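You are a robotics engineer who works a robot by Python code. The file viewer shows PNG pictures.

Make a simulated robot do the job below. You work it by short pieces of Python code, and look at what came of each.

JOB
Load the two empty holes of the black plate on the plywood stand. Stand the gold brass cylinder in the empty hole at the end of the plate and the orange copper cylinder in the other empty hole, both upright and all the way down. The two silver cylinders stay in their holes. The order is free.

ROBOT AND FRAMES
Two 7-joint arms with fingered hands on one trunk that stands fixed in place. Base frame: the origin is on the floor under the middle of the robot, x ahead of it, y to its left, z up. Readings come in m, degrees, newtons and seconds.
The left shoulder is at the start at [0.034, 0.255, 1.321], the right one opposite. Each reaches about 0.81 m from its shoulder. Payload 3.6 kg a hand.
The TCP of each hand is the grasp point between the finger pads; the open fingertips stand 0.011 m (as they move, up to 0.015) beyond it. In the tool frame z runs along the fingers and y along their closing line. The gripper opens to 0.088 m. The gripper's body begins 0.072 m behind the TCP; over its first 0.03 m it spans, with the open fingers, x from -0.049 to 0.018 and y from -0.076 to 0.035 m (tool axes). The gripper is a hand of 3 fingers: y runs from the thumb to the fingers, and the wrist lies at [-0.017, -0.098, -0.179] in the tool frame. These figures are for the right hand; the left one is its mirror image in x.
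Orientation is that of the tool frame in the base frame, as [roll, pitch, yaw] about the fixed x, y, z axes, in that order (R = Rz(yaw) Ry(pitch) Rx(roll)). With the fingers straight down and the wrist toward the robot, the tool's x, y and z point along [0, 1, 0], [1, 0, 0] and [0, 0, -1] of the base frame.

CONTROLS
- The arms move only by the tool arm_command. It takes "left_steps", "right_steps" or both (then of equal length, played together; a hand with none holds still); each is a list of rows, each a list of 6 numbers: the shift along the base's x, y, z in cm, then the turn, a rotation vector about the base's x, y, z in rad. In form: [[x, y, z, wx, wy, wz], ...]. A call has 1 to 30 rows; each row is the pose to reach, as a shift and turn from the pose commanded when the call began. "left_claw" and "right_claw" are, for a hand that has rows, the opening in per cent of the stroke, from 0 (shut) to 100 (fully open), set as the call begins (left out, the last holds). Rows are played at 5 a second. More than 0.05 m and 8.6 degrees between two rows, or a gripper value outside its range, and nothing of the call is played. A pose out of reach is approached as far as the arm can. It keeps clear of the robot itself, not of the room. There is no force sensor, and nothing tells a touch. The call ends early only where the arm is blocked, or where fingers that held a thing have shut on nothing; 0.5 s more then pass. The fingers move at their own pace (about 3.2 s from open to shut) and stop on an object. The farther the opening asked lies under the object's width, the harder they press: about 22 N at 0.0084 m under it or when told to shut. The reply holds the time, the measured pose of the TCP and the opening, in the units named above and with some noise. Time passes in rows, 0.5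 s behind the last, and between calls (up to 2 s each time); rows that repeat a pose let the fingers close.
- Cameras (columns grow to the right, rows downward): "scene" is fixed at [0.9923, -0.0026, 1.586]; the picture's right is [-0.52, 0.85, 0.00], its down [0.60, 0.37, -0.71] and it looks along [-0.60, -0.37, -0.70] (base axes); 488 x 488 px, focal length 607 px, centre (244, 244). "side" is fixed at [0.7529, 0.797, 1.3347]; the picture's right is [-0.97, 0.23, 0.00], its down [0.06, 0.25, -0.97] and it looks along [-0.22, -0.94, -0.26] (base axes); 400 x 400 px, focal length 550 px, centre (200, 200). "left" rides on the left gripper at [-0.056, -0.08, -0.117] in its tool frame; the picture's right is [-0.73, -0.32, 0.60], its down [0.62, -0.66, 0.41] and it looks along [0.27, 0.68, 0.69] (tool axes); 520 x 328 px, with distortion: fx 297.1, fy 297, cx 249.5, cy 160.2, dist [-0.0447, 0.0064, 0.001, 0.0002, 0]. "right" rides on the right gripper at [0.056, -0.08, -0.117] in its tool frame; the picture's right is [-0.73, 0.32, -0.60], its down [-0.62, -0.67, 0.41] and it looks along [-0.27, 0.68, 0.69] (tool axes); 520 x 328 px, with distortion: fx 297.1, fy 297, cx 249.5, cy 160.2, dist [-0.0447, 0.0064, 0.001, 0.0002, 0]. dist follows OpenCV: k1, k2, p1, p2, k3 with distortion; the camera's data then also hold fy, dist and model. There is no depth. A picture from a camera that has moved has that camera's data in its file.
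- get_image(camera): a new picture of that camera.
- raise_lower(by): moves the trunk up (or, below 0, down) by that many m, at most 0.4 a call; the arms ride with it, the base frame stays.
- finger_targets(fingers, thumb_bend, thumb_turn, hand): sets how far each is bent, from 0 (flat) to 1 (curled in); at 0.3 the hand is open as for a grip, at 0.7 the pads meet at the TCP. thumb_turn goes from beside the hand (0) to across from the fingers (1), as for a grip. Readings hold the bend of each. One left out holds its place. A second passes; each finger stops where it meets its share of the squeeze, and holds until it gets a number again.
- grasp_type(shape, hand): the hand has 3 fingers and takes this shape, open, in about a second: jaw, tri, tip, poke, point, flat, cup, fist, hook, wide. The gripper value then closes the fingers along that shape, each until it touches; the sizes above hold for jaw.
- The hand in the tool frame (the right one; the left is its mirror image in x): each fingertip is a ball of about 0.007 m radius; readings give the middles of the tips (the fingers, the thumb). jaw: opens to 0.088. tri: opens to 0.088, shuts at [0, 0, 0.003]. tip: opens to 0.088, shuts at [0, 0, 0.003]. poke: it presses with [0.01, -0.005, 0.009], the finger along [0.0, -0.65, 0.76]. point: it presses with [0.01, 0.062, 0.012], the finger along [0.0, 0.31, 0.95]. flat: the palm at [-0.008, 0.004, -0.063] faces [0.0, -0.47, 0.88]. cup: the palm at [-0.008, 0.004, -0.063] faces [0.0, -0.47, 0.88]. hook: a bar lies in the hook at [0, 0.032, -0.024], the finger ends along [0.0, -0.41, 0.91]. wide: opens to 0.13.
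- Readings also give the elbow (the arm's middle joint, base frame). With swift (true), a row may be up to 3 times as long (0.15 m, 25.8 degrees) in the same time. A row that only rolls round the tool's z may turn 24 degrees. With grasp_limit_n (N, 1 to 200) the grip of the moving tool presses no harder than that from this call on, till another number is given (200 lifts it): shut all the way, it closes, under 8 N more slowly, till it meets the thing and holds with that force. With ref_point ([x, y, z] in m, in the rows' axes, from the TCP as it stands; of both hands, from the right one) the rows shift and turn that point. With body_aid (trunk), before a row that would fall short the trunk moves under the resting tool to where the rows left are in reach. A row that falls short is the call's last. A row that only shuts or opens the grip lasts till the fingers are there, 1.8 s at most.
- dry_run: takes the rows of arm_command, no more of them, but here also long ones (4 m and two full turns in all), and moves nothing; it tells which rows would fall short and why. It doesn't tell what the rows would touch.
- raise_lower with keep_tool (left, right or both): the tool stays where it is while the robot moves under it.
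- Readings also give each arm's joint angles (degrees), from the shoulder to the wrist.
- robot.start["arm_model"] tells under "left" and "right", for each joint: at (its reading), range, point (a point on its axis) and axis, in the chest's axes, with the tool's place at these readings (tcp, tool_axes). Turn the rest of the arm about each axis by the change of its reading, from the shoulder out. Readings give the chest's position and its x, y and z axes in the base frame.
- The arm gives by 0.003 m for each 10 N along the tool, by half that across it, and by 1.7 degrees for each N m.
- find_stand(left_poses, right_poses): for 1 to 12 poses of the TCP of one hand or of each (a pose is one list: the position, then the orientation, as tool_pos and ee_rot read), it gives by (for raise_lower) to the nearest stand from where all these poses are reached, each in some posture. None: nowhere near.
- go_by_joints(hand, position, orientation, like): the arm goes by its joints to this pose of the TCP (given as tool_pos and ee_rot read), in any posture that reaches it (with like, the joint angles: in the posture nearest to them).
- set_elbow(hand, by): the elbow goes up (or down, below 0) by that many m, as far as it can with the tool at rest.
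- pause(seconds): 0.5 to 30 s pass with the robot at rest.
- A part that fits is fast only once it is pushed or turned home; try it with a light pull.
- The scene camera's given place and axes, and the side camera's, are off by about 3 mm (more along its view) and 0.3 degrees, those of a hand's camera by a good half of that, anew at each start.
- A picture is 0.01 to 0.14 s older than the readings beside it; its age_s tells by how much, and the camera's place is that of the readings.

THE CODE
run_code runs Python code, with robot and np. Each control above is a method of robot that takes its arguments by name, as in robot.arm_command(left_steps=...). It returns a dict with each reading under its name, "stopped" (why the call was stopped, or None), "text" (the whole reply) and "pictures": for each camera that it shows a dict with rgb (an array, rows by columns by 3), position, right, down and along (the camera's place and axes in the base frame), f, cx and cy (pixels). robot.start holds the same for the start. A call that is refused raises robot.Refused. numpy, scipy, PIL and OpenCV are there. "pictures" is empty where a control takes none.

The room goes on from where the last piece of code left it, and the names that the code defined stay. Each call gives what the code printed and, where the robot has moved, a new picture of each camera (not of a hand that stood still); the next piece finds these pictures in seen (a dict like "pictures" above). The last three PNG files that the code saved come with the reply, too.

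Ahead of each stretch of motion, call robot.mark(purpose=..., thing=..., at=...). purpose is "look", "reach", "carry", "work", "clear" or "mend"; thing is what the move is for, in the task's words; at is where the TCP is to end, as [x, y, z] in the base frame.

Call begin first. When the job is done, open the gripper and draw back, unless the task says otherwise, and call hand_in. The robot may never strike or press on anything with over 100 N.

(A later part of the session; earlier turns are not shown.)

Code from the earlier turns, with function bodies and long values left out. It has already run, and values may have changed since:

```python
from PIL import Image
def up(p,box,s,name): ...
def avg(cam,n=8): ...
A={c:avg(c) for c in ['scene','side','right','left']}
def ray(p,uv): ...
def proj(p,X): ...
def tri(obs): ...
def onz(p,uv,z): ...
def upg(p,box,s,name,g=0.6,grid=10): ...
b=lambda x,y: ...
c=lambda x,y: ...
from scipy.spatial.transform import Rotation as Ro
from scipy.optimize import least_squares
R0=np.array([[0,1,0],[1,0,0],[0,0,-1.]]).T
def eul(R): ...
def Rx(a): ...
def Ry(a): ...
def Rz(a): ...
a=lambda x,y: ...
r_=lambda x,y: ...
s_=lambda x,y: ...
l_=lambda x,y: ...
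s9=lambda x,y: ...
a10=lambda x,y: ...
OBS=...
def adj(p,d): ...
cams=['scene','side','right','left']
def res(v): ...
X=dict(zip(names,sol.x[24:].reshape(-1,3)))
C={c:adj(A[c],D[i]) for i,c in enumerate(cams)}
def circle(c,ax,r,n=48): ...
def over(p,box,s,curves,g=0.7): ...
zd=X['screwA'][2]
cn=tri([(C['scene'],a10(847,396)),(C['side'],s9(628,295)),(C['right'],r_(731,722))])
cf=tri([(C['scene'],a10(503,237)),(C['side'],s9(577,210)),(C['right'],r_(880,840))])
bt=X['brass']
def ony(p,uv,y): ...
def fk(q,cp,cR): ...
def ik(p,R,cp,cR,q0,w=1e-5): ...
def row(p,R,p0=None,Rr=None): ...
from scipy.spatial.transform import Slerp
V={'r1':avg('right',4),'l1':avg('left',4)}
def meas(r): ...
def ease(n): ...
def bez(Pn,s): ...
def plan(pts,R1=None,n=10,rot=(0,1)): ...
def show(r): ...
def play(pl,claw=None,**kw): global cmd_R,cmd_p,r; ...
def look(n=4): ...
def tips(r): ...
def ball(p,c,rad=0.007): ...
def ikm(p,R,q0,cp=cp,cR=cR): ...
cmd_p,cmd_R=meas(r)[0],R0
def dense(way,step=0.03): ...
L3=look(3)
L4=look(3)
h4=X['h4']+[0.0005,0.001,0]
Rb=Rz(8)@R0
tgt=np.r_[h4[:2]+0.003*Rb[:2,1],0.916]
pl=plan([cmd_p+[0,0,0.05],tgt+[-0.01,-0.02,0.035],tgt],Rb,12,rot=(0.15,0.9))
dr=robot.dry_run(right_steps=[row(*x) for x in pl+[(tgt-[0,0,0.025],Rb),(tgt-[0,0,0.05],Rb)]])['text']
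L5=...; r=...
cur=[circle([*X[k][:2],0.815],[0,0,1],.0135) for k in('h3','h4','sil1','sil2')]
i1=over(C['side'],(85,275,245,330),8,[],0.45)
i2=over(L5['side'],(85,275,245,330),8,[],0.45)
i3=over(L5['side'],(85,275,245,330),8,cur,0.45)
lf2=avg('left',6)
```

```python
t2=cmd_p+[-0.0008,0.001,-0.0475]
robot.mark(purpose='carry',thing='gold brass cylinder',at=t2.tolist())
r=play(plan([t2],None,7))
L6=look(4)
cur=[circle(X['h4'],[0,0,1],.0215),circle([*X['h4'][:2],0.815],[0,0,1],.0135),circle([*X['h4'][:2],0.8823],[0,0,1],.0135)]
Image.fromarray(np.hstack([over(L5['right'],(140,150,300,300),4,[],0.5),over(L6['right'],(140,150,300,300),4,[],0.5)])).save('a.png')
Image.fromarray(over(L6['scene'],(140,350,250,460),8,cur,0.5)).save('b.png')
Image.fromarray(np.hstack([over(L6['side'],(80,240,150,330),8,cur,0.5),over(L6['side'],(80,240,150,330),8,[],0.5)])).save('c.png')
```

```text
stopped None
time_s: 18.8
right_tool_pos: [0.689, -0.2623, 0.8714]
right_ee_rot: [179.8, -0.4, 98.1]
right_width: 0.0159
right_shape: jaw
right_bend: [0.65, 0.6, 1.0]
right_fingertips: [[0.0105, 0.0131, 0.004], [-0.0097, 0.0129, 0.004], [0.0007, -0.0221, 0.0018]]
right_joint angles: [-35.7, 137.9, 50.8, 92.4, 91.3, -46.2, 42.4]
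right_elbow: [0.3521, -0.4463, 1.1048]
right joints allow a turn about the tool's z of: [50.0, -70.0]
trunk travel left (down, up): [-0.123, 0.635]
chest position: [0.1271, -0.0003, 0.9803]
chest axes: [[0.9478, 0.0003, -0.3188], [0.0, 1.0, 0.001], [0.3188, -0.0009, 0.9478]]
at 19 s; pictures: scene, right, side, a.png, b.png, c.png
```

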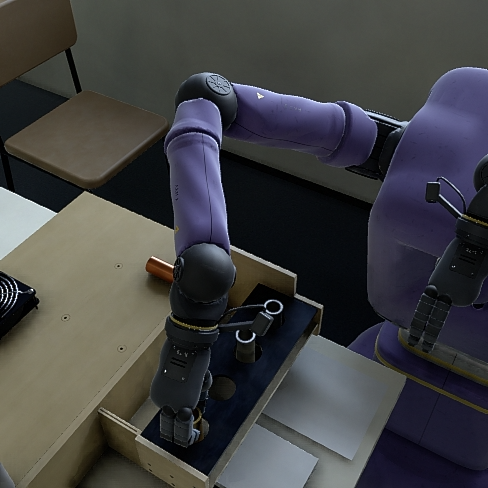

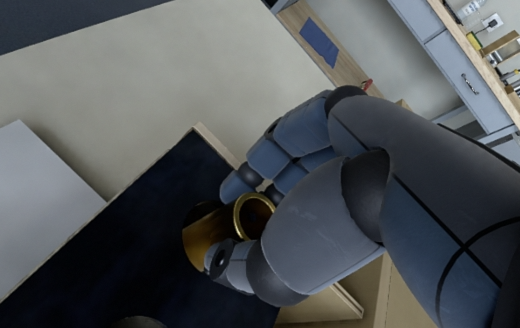

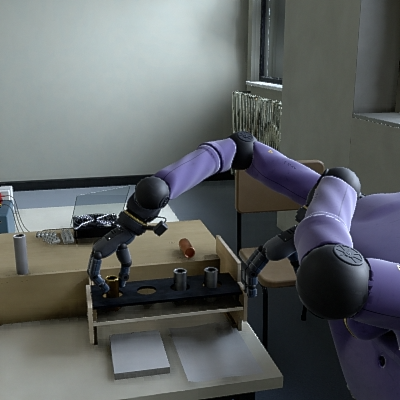

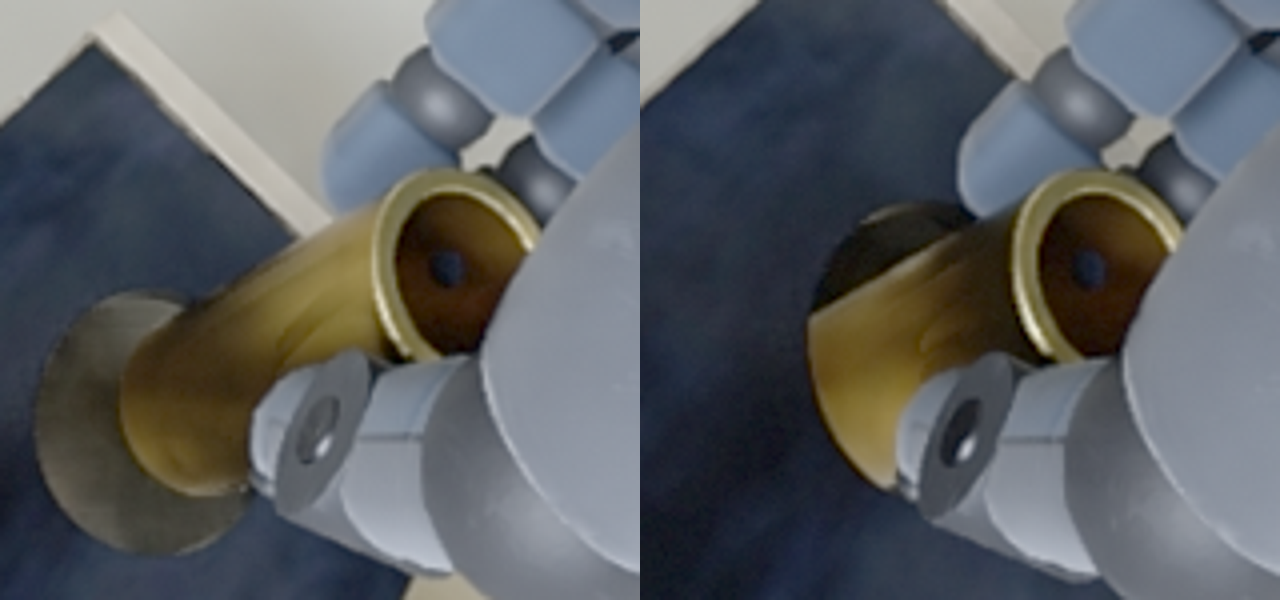

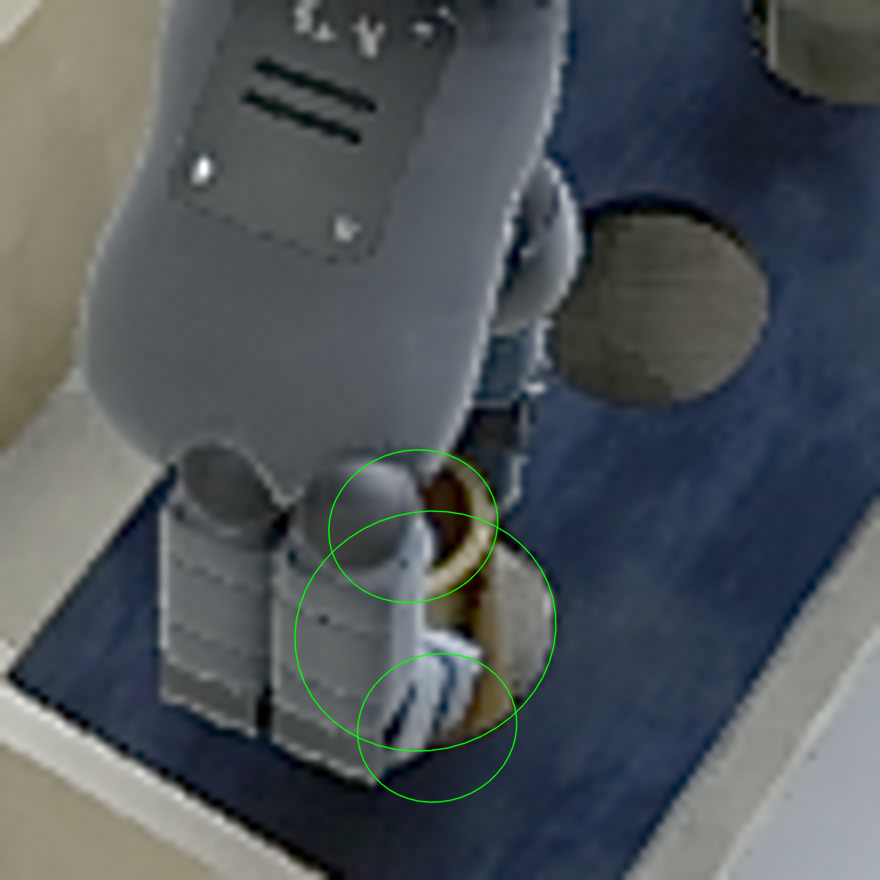

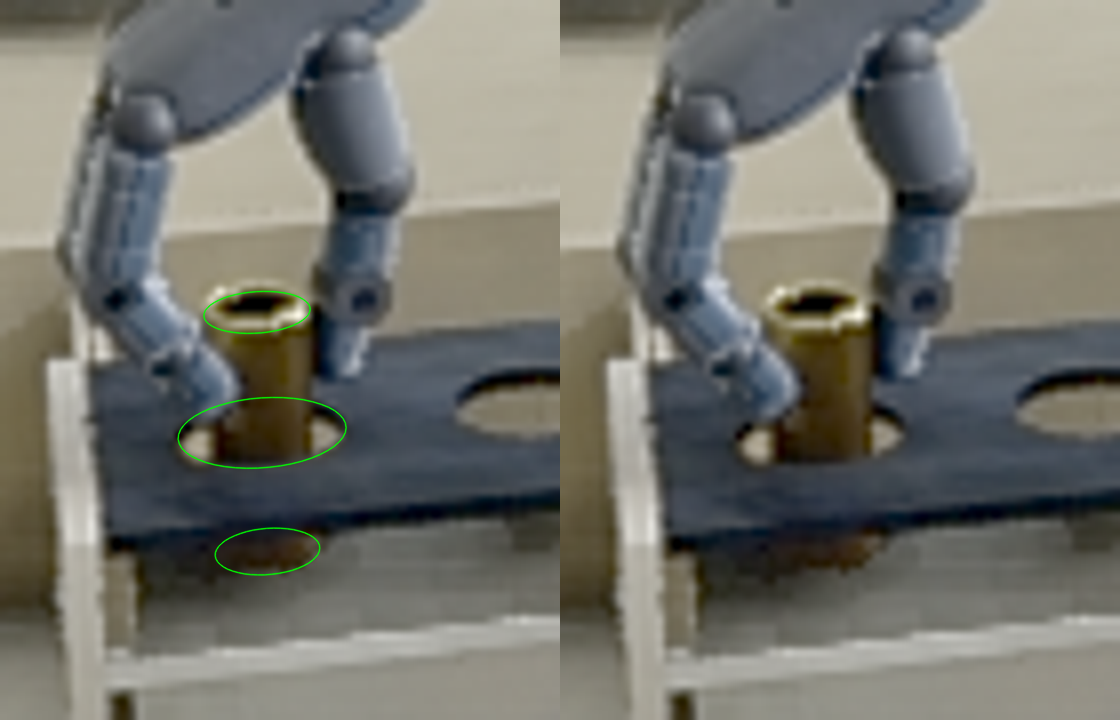

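```python
robot.mark(purpose='clear',thing='gold brass cylinder',at=(cmd_p+[0,0,0.05]).tolist())
r=play([(cmd_p+[0,0,0.002],cmd_R)]*1,claw=58)
print(r['right_width'])
Rc=Rx(-30)@R0
pre=np.array([0.4915,-0.426,0.905])
```

```text
stopped None
time_s: 19.4
right_tool_pos: [0.6893, -0.2618, 0.8716]
right_ee_rot: [179.9, -0.3, 98.1]
right_width: 0.0208
right_shape: jaw
right_bend: [0.62, 0.6, 1.0]
right_fingertips: [[0.0103, 0.0163, 0.0044], [-0.0102, 0.0156, 0.0042], [0.0, -0.0249, 0.0026]]
right_joint angles: [-35.6, 138.0, 50.8, 92.3, 91.5, -46.4, 42.3]
right_elbow: [0.3499, -0.4452, 1.1069]
right joints allow a turn about the tool's z of: [50.0, -70.0]
trunk travel left (down, up): [-0.123, 0.635]
chest position: [0.1251, -0.0011, 0.9779]
chest axes: [[0.9477, 0.0003, -0.3192], [0.0, 1.0, 0.001], [0.3192, -0.001, 0.9477]]
0.0208
at 19 s; pictures: scene, right, side
```

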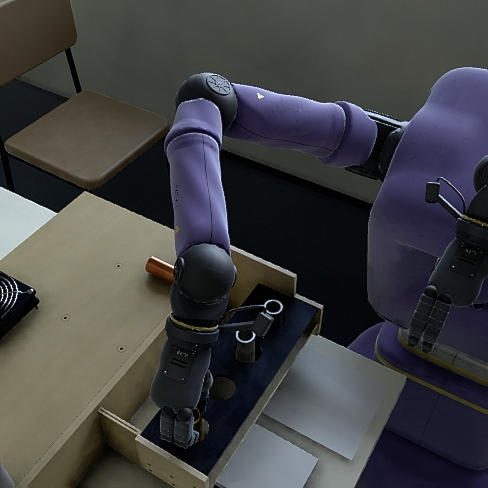

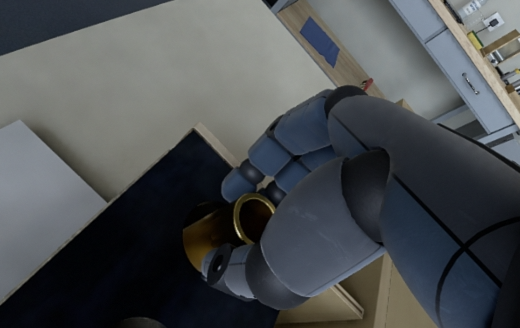

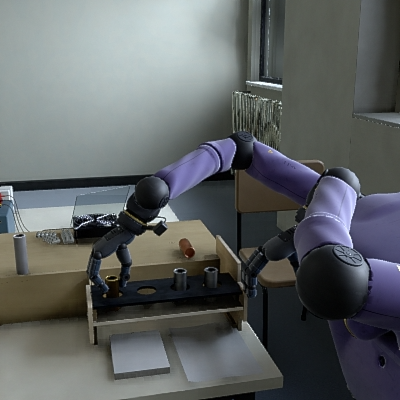

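```python
L=look(1)
Image.fromarray(over(L['side'],(80,240,150,330),6,[],0.5)).save('c.png')
from scipy.interpolate import CubicSpline
def polyplan(pts,Rs,n,smooth=0.03):
    # path through corner points with rounded corners, eased in time
    pts=np.array([cmd_p]+list(pts),float);Rs=[cmd_R]+list(Rs)
    s=np.r_[0,np.cumsum(np.linalg.norm(np.diff(pts,axis=0),axis=1))]
    rv=np.array([Ro.from_matrix(R@cmd_R.T).as_rotvec() for R in Rs])
    def f(u): return np.array([np.interp(u,s,c) for c in np.c_[pts,rv].T])
    out=[]
    for e in ease(n):
        u=e*s[-1];w=min(smooth,u,s[-1]-u);v=np.mean([f(u+d) for d in np.linspace(-w,w,15)],0)
        out.append((v[:3],Ro.from_rotvec(v[3:]).as_matrix()@cmd_R))
    return out
pl=polyplan([[cmd_p[0],cmd_p[1],0.935],[pre[0],pre[1],0.935],pre],[cmd_R,Rc,Rc],16)
for p,R in pl: print(p,np.array(eul(R)))
print(robot.dry_run(right_steps=[row(*x) for x in pl+[(pre-[0,0,0.034],Rc)]])['text'])
```

```text
[ 0.6896 -0.2611  0.8739] [180.   0.  98.]
[ 0.6896 -0.2611  0.8839] [180.   0.  98.]
[ 0.6896 -0.2611  0.9002] [180.   0.  98.]
[ 0.6874 -0.2629  0.9192] [-179.98    0.33   97.91]
[ 0.677  -0.2716  0.9324] [-179.88    1.9    97.51]
[ 0.6556 -0.2894  0.935 ] [-179.7     5.14   96.67]
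[ 0.6302 -0.3105  0.935 ] [-179.55    8.99   95.69]
[ 0.6038 -0.3325  0.935 ] [-179.47   12.99   94.66]
[ 0.5774 -0.3545  0.935 ] [-179.46   16.99   93.62]
[ 0.552  -0.3756  0.935 ] [-179.52   20.84   92.6 ]
[ 0.5286 -0.3951  0.935 ] [-179.65   24.39   91.63]
[ 0.5087 -0.4117  0.9342] [-179.81   27.39   90.77]
[ 0.4975 -0.421   0.9269] [-179.93   29.1    90.27]
[ 0.4915 -0.426   0.9184] [180.  30.  90.]
[ 0.4915 -0.426   0.9084] [180.  30.  90.]
[ 0.4915 -0.426   0.905 ] [180.  30.  90.]
every row is in reach
right fingertips at the last pose, as now bent (base frame): [[0.521, -0.42, 0.862], [0.521, -0.437, 0.872], [0.458, -0.427, 0.868]]
at 20 s; pictures: scene, right, side, c.png
```

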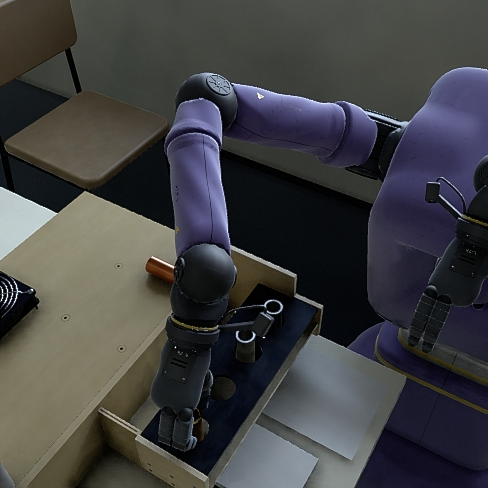

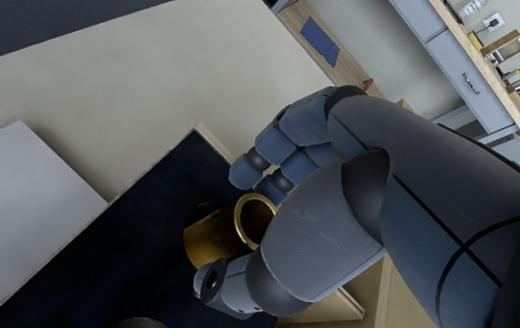

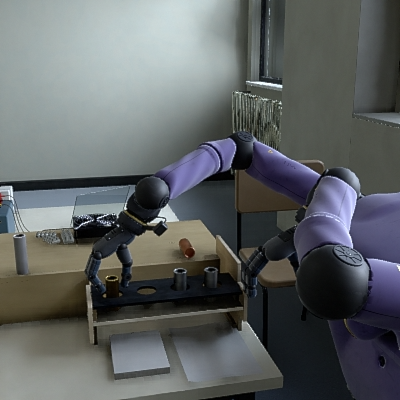

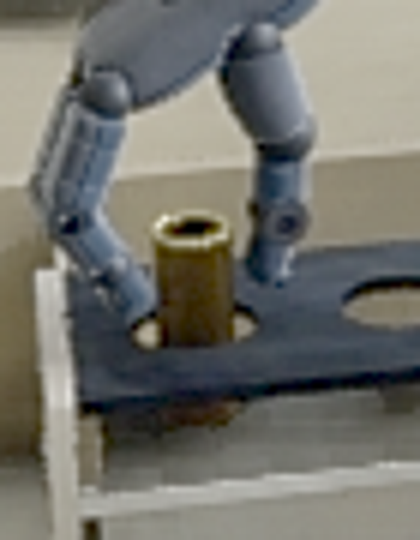

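```python
pre=np.array([0.4925,-0.426,0.902])
pl=polyplan([[cmd_p[0],cmd_p[1],0.935],[pre[0],pre[1],0.935],pre],[cmd_R,Rc,Rc],16)
robot.mark(purpose='reach',thing='orange copper cylinder',at=[0.4925,-0.426,0.871])
r=play(pl)
L7=look(4)
ca,cb=cn[0],cf[0]
cur=[circle(ca,ca-cb,.0135),circle(cb,ca-cb,.0135)]
Image.fromarray(over(L7['right'],(60,80,360,328),4,cur+[ball(L7['right'],t) for t in tips(r)])).save('a.png')
Image.fromarray(over(L7['scene'],(120,170,280,310),7,cur+[ball(L7['scene'],t) for t in tips(r)],0.5)).save('b.png')
Image.fromarray(over(L7['side'],(90,160,260,320),6,cur+[ball(L7['side'],t) for t in tips(r)],0.5)).save('c.png')
```

```text
stopped None
time_s: 23.1
right_tool_pos: [0.4912, -0.4255, 0.9014]
right_ee_rot: [-180.0, 29.9, 89.9]
right_width: 0.0499
right_shape: jaw
right_bend: [0.47, 0.48, 1.0]
right_fingertips: [[0.0103, 0.0328, 0.0039], [-0.0104, 0.033, 0.0045], [-0.0001, -0.034, 0.002]]
right_joint angles: [2.4, 103.1, 31.3, 135.3, 63.3, -86.9, 41.5]
right_elbow: [0.185, -0.5547, 1.0487]
right joints allow a turn about the tool's z of: [110.0, -200.0]
trunk travel left (down, up): [-0.123, 0.635]
chest position: [0.126, -0.0018, 0.9807]
chest axes: [[0.9485, 0.0004, -0.3168], [0.0, 1.0, 0.0014], [0.3168, -0.0013, 0.9485]]
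at 23 s; pictures: scene, right, side, a.png, b.png, c.png
```

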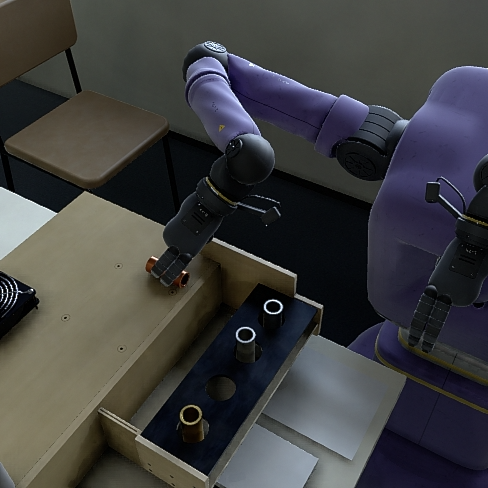

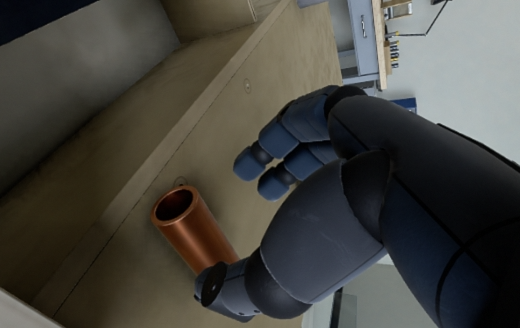

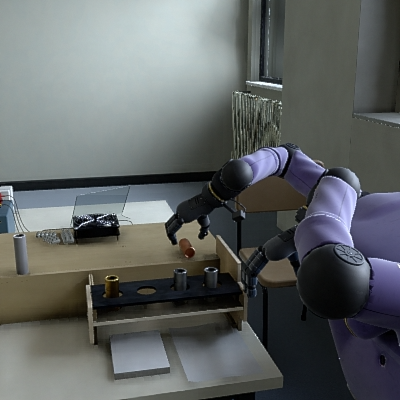

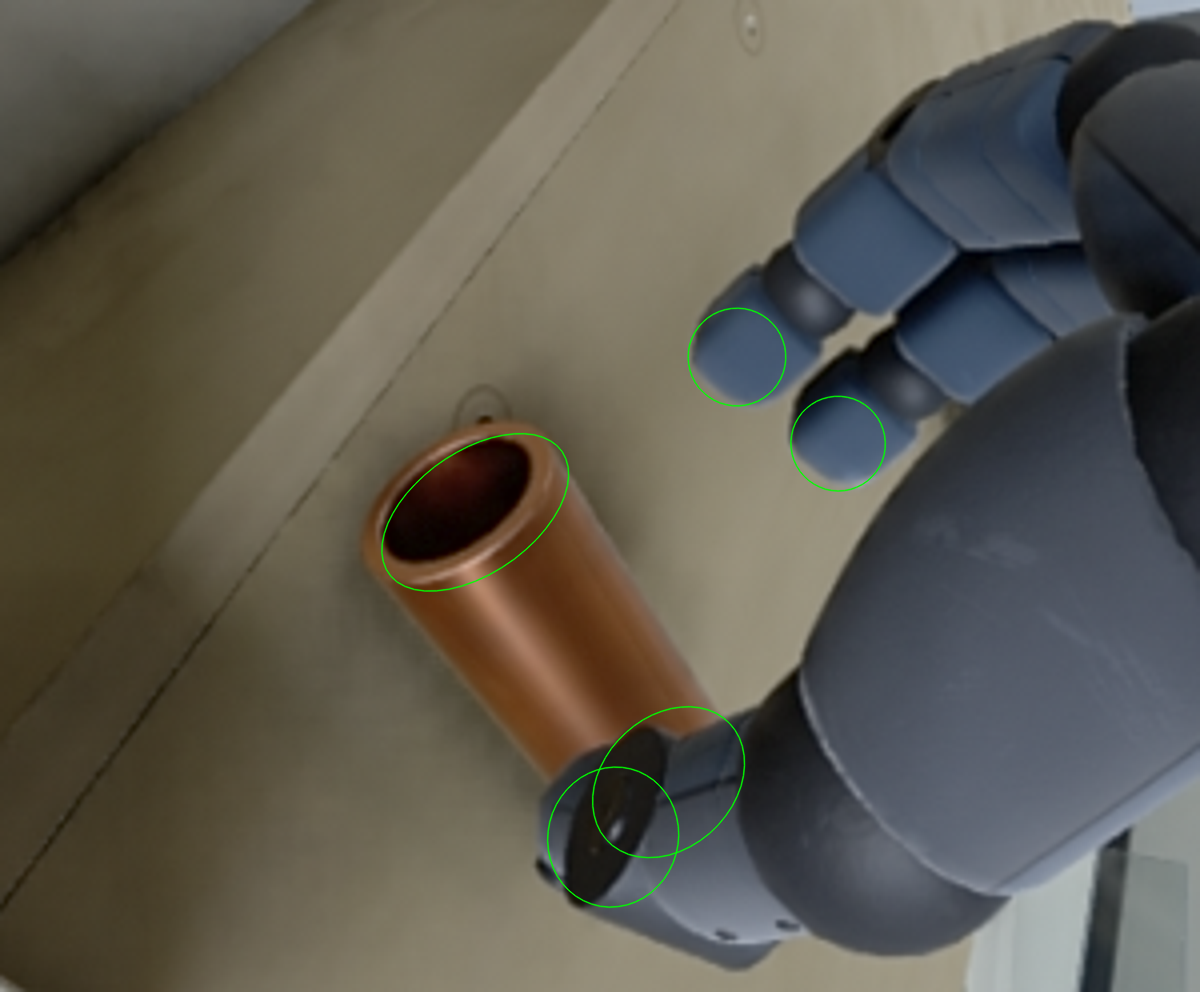

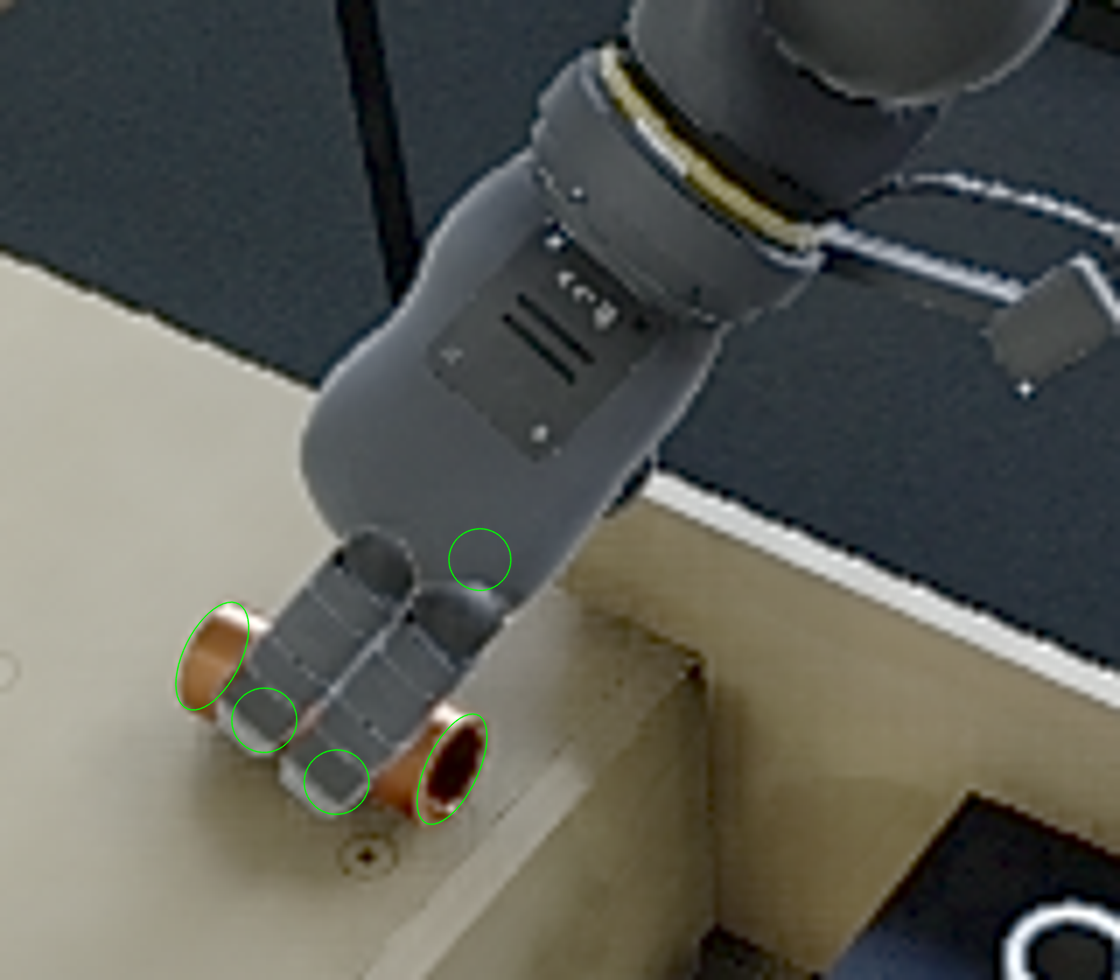

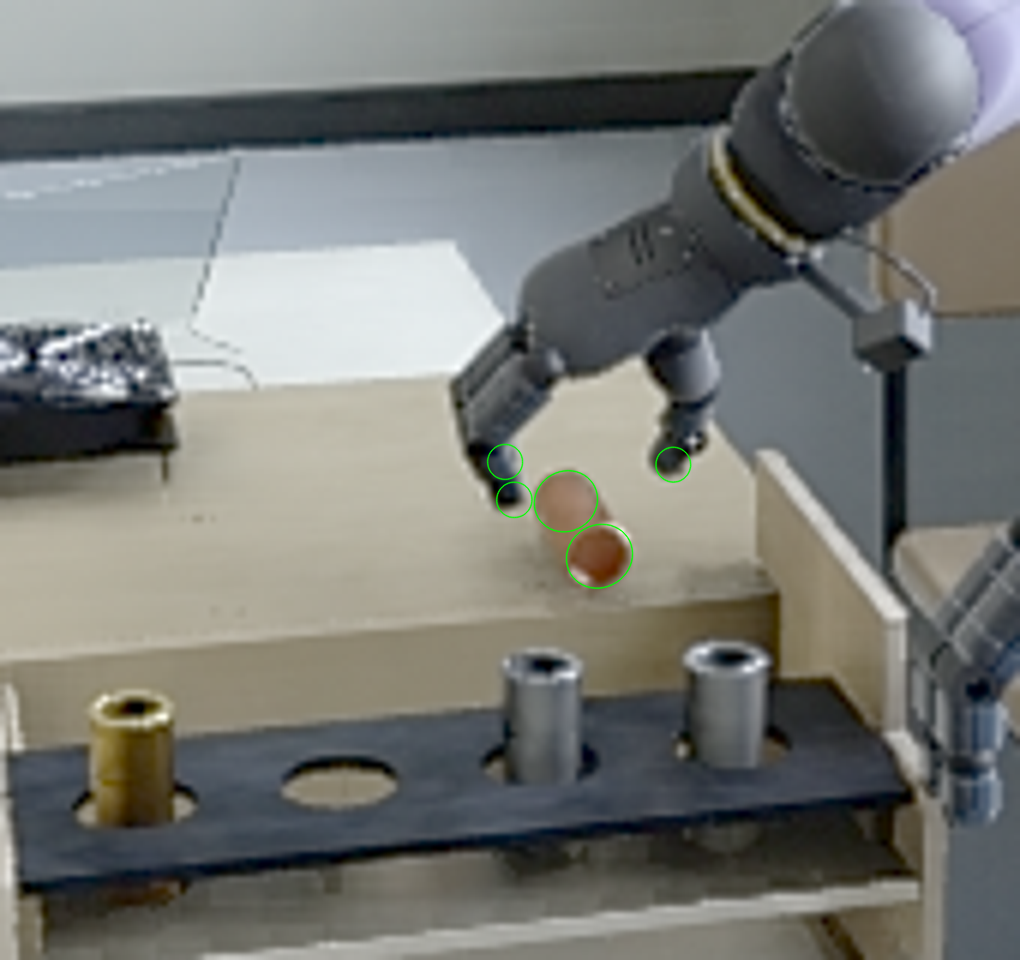

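```python
VW={'scene':A['scene'],'side':A['side'],'left':A['left'],'right':A['right'],'r2':V['r2'],'r3':V['r3'],'r5':L5['right'],'r7':L7['right']}
O2={k:dict(v) for k,v in OBS.items()}
O2['screwB']={'scene':a10(215,1085),'r2':(687/4,10+847/4),'r3':(100+304/3,80+378/3),'r7':(60+750/4,80+27/4),'side':s9(72,377)}
O2['screwC']={'scene':a10(724,522),'r7':(60+485/4,80+420/4)}
O2['pc_far_r']['r2']=(515/4,10+272/4);O2['pc_far_l']['r5']=(80+333/4,120+160/4);O2['h4']['r5']=(80+398/4,120+546/4);O2['brass']['r2']=(210,238)
O2['cu']={'scene':a10(847,396),'side':s9(628,295),'right':r_(731,722),'r7':(174.5,205.5)}
n2=list(O2);rv=['right','r2','r3','r5','r7']
def mk(v):
    out={c:adj(VW[c],v[6*i:6*i+6]) for i,c in enumerate(['scene','side','left'])}
    for j,c in enumerate(rv):
        p=VW[c];B=np.array([p['right'],p['down'],p['along']]).T
        out[c]=adj(p,np.r_[B@v[18:21],B@v[21:24]]+v[24+6*j:30+6*j])
    return out
def res2(v):
    Cc=mk(v);Xx=v[54:].reshape(-1,3);out=[]
    for i,n in enumerate(n2):
        for c,uv in O2[n].items(): out+=list((proj(Cc[c],Xx[i])[0]-uv)/(0.35 if c in cams else 0.6))
    for i in range(4):
        k=1 if i<2 else 0.6
        out+=list(v[6*i:6*i+3]/(0.002*k))+list(v[6*i+3:6*i+6]/np.radians(0.25*k))
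    for j in range(5): out+=list(v[24+6*j:27+6*j]/0.0004)+list(v[27+6*j:30+6*j]/np.radians(0.06))
    return np.array(out)
X0=np.array([tri([(VW[c],uv) for c,uv in O2[n].items()])[0] for n in n2])
s2=least_squares(res2,np.r_[np.zeros(54),X0.ravel()],loss='soft_l1',x_scale=0.001)
C2=mk(s2.x);X2=dict(zip(n2,s2.x[54:].reshape(-1,3)))
print(s2.x[:24].reshape(4,6)*np.r_[[1000]*3,[57.3]*3])
for n in n2: print(n,X2[n],[np.round(proj(C2[c],X2[n])[0]-uv,1).tolist() for c,uv in O2[n].items()])
```

```text
[[-1.6199  0.0065 -0.315   0.2082 -0.0229 -0.3353]
 [-0.593   1.1729 -0.0512  0.1894  0.148  -0.0016]
 [ 0.0665 -0.2946 -0.7609 -0.0022  0.0836 -0.0361]
 [ 0.9261  0.1107  0.8156  0.0448 -0.2401 -0.1335]]
brass [ 0.6107 -0.4312  0.9192] [[-0.0, -0.1], [0.0, -0.0], [0.0, 0.3], [-0.1, -0.3]]
sil1 [ 0.4769 -0.2594  0.8827] [[0.4, -0.0], [0.3, 0.2], [0.2, 0.1], [-0.0, -0.3]]
sil2 [ 0.5423 -0.2683  0.8829] [[0.1, 0.1], [0.0, -0.1], [0.3, 0.1], [-0.0, 0.1]]
h3 [ 0.6153 -0.2649  0.8465] [[0.2, 0.0], [0.0, 0.2], [0.5, -0.2], [0.2, 0.1]]
h4 [ 0.686  -0.2627  0.8467] [[0.2, -0.2], [-0.0, 0.1], [0.2, 0.3], [0.1, 0.4], [0.3, -0.6]]
pc_far_r [ 0.729  -0.3173  0.8469] [[-0.6, -0.3], [-0.7, 0.1], [-0.9, -0.5], [0.0, -0.1], [-0.7, 0.3]]
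pc_far_l [ 0.7296 -0.21    0.8475] [[-0.2, 0.1], [-0.0, -0.4], [-0.3, -0.0], [0.0, 0.1], [-0.1, 0.1]]
pc_near_r [ 0.4203 -0.3166  0.847 ] [[-0.0, 0.1], [0.1, -0.1]]
pc_near_l [ 0.42   -0.2118  0.8502] [[-0.2, 0.0], [-0.1, -0.0]]
screwA [ 0.512  -0.5318  0.8516] [[-0.0, -0.0], [0.0, -0.1], [0.1, 0.1]]
pad1 [ 0.5927 -0.1147  0.7544] [[0.0, 0.0], [0.5, 0.0], [0.0, 0.1], [-0.1, -0.7]]
pad2 [ 0.6986 -0.1151  0.7533] [[-0.1, -0.0], [0.0, 0.0], [0.0, 0.1]]
wall_a [ 0.4125 -0.4332  0.8987] [[-0.2, -0.0], [-0.2, -0.1], [-0.3, 0.0]]
wall_b [ 0.4123 -0.2551  0.8961] [[-0.1, -0.2], [-0.1, 0.2], [-0.1, -0.0]]
screwB [ 0.6378 -0.4218  0.8519] [[0.3, 0.0], [0.4, -0.0], [0.2, 0.3], [-0.1, -0.4], [-0.1, 0.1]]
screwC [ 0.5131 -0.4207  0.8528] [[0.3, 0.5], [0.4, 0.3]]
cu [ 0.4905 -0.4127  0.8666] [[-0.2, 0.1], [-0.0, -0.2], [-0.2, -0.2], [-0.1, 0.2]]
at 23 s; pictures: none, as the robot has not moved
```

```python
Dc={'scene':s2.x[0:6],'side':s2.x[6:12]};hm=s2.x[18:24]
def look(n=4):
    out={}
    for c in['scene','side','right']:
        p=avg(c,n)
        if c in Dc: out[c]=adj(p,Dc[c])
        else:
            B=np.array([p['right'],p['down'],p['along']]).T;out[c]=adj(p,np.r_[B@hm[:3],B@hm[3:]])
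    return out
g=np.array([0.493,-0.4265,0.8703])
robot.mark(purpose='reach',thing='orange copper cylinder',at=g.tolist())
r=play(plan([g],Rc,5))
L8=look(4)
ca=X2['cu'];cb=ca+[-0.0003,-0.0675,0]
def views(L,cur,boxes):
    Image.fromarray(over(L['right'],boxes[0],4,cur+[ball(L['right'],t) for t in tips(r)],0.55)).save('a.png')
    Image.fromarray(over(L['scene'],boxes[1],7,cur+[ball(L['scene'],t) for t in tips(r)],0.5)).save('b.png')
    Image.fromarray(over(L['side'],boxes[2],8,cur+[ball(L['side'],t) for t in tips(r)],0.5)).save('c.png')
cur=[circle(ca,ca-cb,.0135),circle(cb,ca-cb,.0135)]
bx=[(130,100,360,328),(120,210,240,310),(150,200,260,280)]
views(L8,cur,bx);print(tips(r))
```

```text
stopped None
time_s: 24.5
right_tool_pos: [0.4927, -0.4265, 0.8695]
right_ee_rot: [-180.0, 29.9, 89.9]
right_width: 0.0499
right_shape: jaw
right_bend: [0.47, 0.48, 1.0]
right_fingertips: [[0.0103, 0.0328, 0.0039], [-0.0104, 0.033, 0.0045], [-0.0001, -0.034, 0.002]]
right_joint angles: [-0.4, 101.2, 28.2, 137.0, 57.5, -85.1, 43.9]
right_elbow: [0.1869, -0.5592, 1.0402]
right joints allow a turn about the tool's z of: [110.0, -220.0]
trunk travel left (down, up): [-0.123, 0.635]
chest position: [0.126, -0.0018, 0.9808]
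chest axes: [[0.9485, 0.0005, -0.3168], [0.0, 1.0, 0.0014], [0.3168, -0.0013, 0.9485]]
[[ 0.5255 -0.4196  0.861 ]
 [ 0.5257 -0.4378  0.8708]
 [ 0.4587 -0.4275  0.8678]]
at 24 s; pictures: scene, right, side, a.png, b.png, c.png
```

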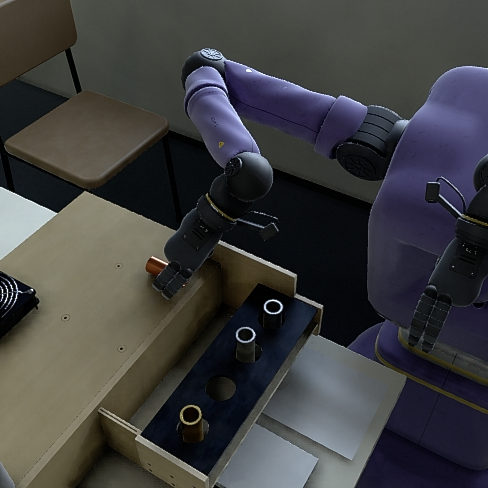

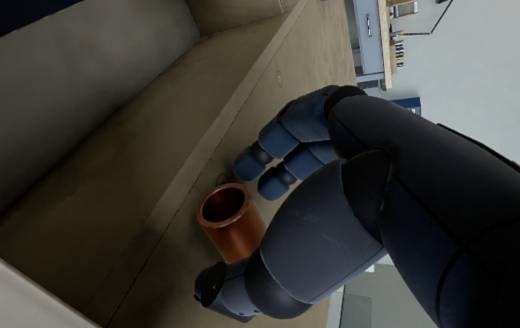

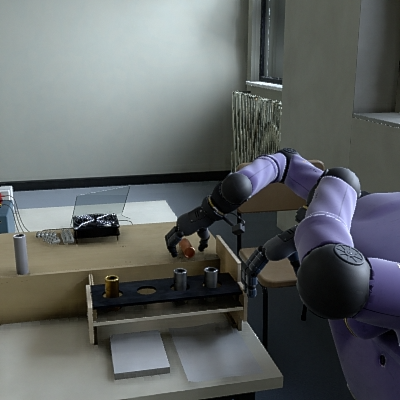

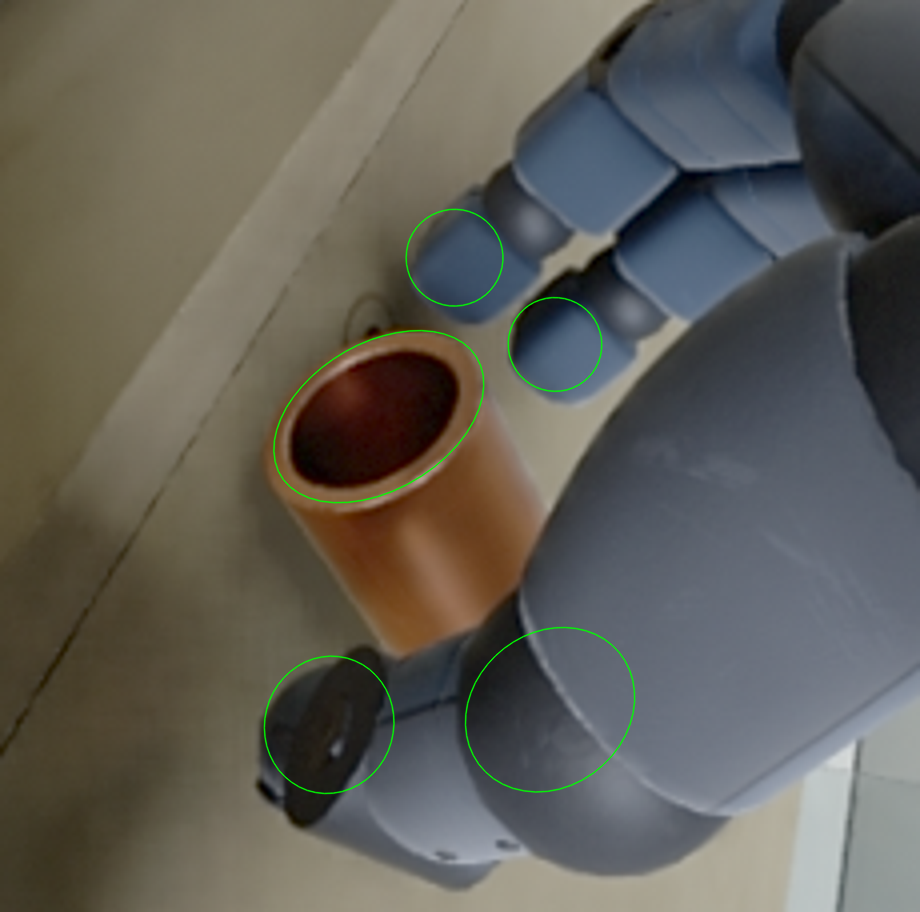

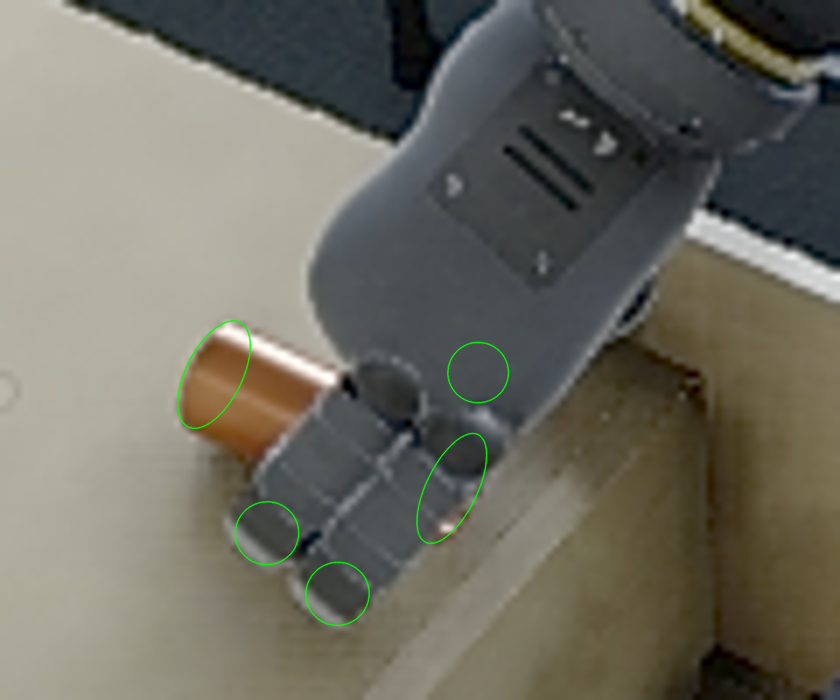

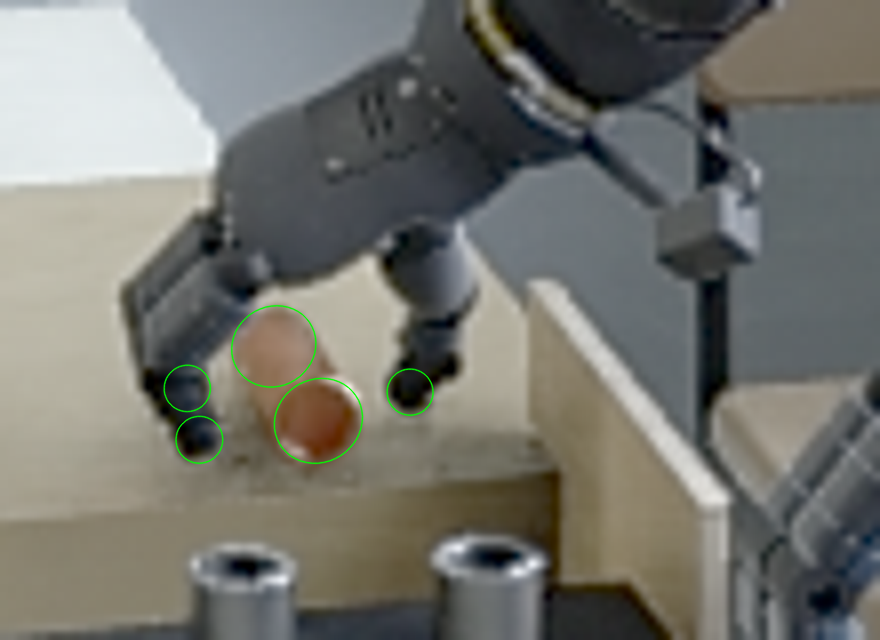

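```python
r=play([(cmd_p,cmd_R)],claw=0,grasp_limit_n=18)
L9=look(4);views(L9,cur,bx);print(tips(r))
```

```text
stopped None
time_s: 26.4
right_tool_pos: [0.4928, -0.4257, 0.8706]
right_ee_rot: [-180.0, 29.9, 89.9]
right_width: 0.0203
right_shape: jaw
right_bend: [0.62, 0.6, 1.0]
right_fingertips: [[0.0104, 0.0173, 0.0037], [-0.0097, 0.0172, 0.003], [-0.0003, -0.0203, 0.0021]]
right_joint angles: [-0.6, 101.4, 28.2, 137.1, 57.5, -85.1, 44.2]
right_elbow: [0.1865, -0.5579, 1.0379]
right joints allow a turn about the tool's z of: [110.0, -220.0]
trunk travel left (down, up): [-0.123, 0.635]
chest position: [0.1259, -0.0017, 0.9808]
chest axes: [[0.9485, 0.0004, -0.3167], [0.0, 1.0, 0.0013], [0.3167, -0.0012, 0.9485]]
[[ 0.5101 -0.4186  0.8622]
 [ 0.51   -0.4356  0.8728]
 [ 0.4725 -0.427   0.8689]]
at 26 s; pictures: scene, right, side, a.png, b.png, c.png
```

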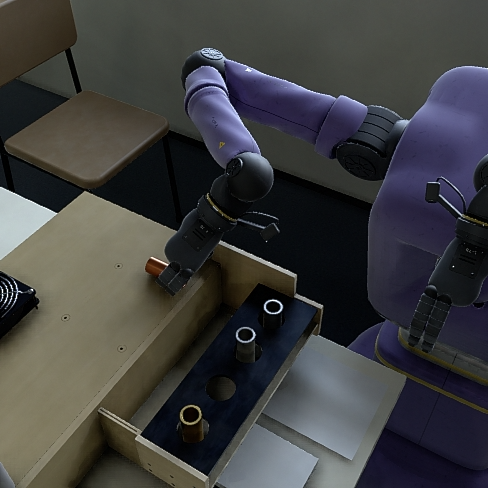

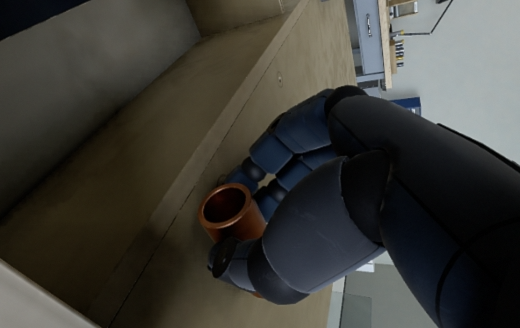

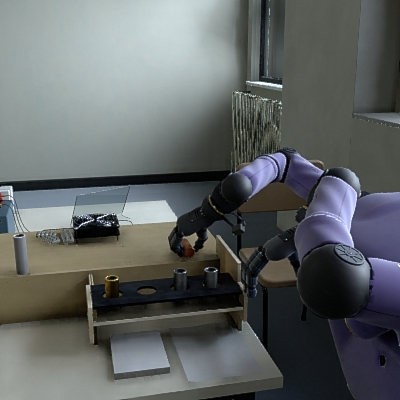

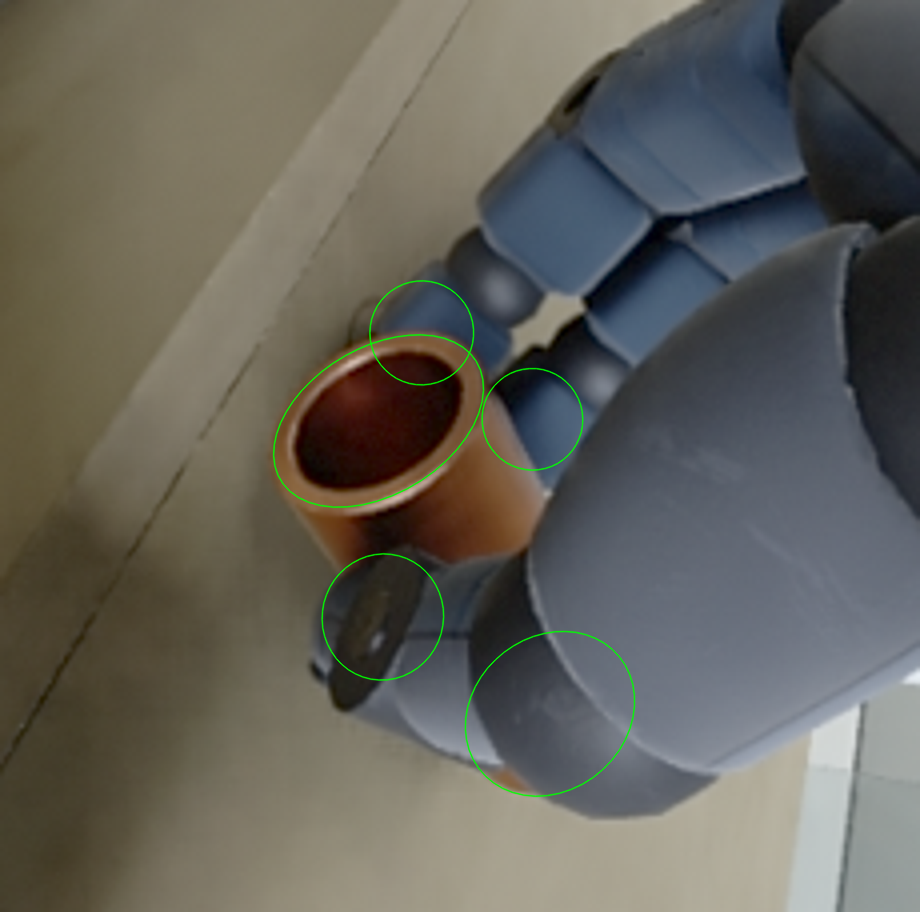

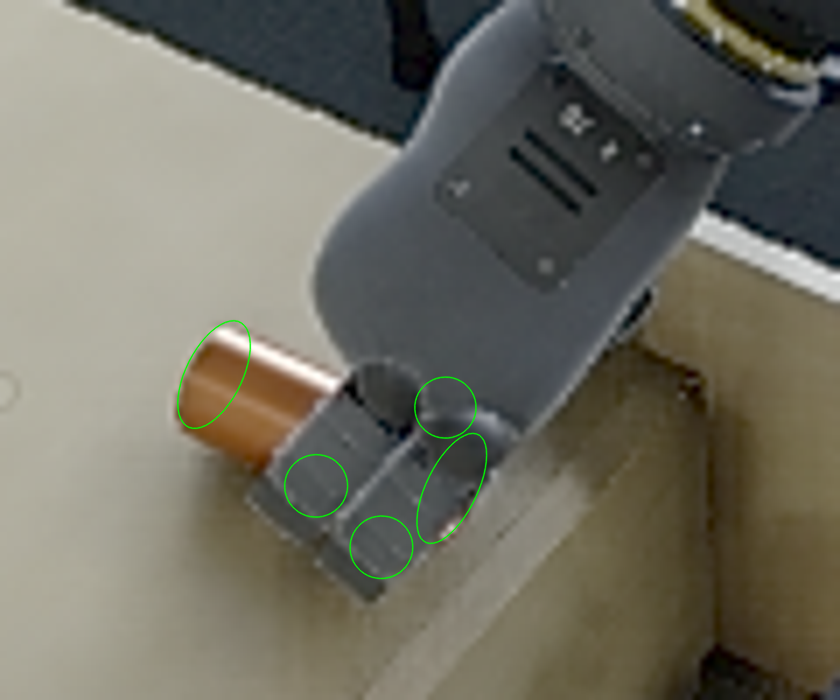

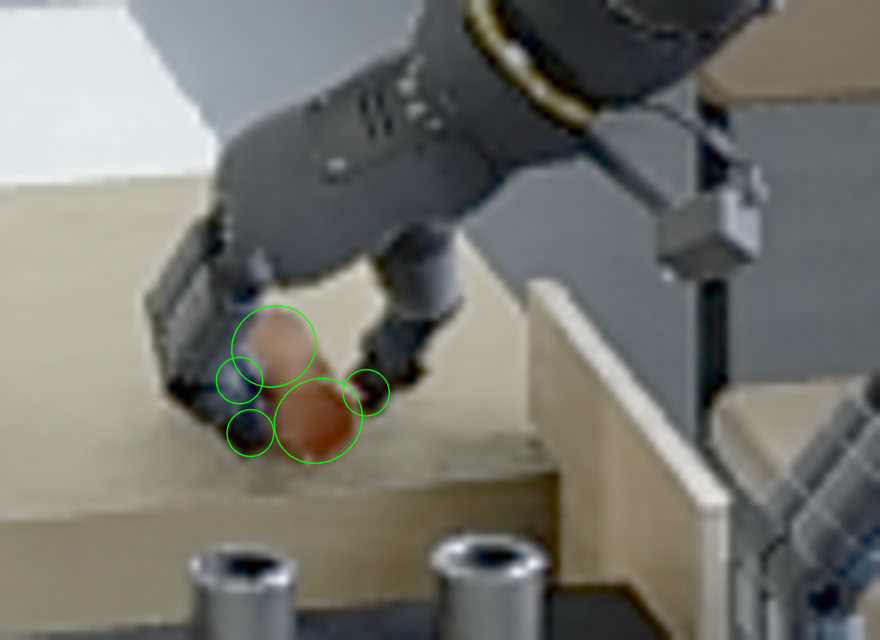

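```python
Rf=Rz(-8)@Rx(60)@R0
h3=X2['h3']
off=Rz(-8)@np.array([-0.0018,0.0036,0])
tf=np.r_[h3[:2]-off[:2]+[0.0003,0],0.918]
sl=Slerp([0,1],Ro.from_matrix([Rc,Rf]))
p1=cmd_p+[0.003,0.003,0.045]
pl=plan([p1],sl(0.12).as_matrix(),6,rot=(0.25,1))
rest=[([0.53,-0.38,0.945],sl(0.45).as_matrix()),([0.57,-0.33,0.945],sl(0.75).as_matrix()),(tf+[0,0,0.02],Rf),(tf,Rf),(tf-[0,0,0.05],Rf)]
dr=robot.dry_run(right_steps=[row(*x) for x in pl+rest])['text'];print(dr)
if dr.startswith('every'):
    robot.mark(purpose='carry',thing='orange copper cylinder',at=[float(tf[0]),float(tf[1]),0.871])
    r=play(pl)
    L10=look(4)
    p9=np.array([0.4928,-0.426,0.8701]);ta=Rc.T@(ca+[0.0005,0,0]-p9);tb=Rc.T@(cb+[0.001,0,0]-p9)
    def held():
        p,R=meas(r);a_,b_=p+R@ta,p+R@tb;return [circle(a_,a_-b_,.0137),circle(b_,a_-b_,.0137)]
    views(L10,held(),[(130,100,360,328),(110,190,230,290),(140,180,250,270)])
```

```text
every row is in reach
right fingertips at the last pose, as now bent (base frame): [[0.635, -0.264, 0.875], [0.634, -0.274, 0.857], [0.598, -0.265, 0.867]]
stopped None
time_s: 28.0
right_tool_pos: [0.4962, -0.4242, 0.9148]
right_ee_rot: [179.5, 19.1, 89.1]
right_width: 0.0194
right_shape: jaw
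right_bend: [0.62, 0.62, 1.0]
right_fingertips: [[0.0101, 0.0161, 0.0031], [-0.0107, 0.0156, 0.0024], [-0.0025, -0.0202, 0.0026]]
right_joint angles: [6.3, 98.5, 33.1, 130.6, 71.4, -84.4, 38.4]
right_elbow: [0.1759, -0.5599, 1.0339]
right joints allow a turn about the tool's z of: [130.0, -210.0]
trunk travel left (down, up): [-0.123, 0.635]
chest position: [0.1261, -0.0018, 0.9807]
chest axes: [[0.9485, 0.0005, -0.3169], [0.0, 1.0, 0.0014], [0.3169, -0.0014, 0.9485]]
at 28 s; pictures: scene, right, side, a.png, b.png, c.png
```

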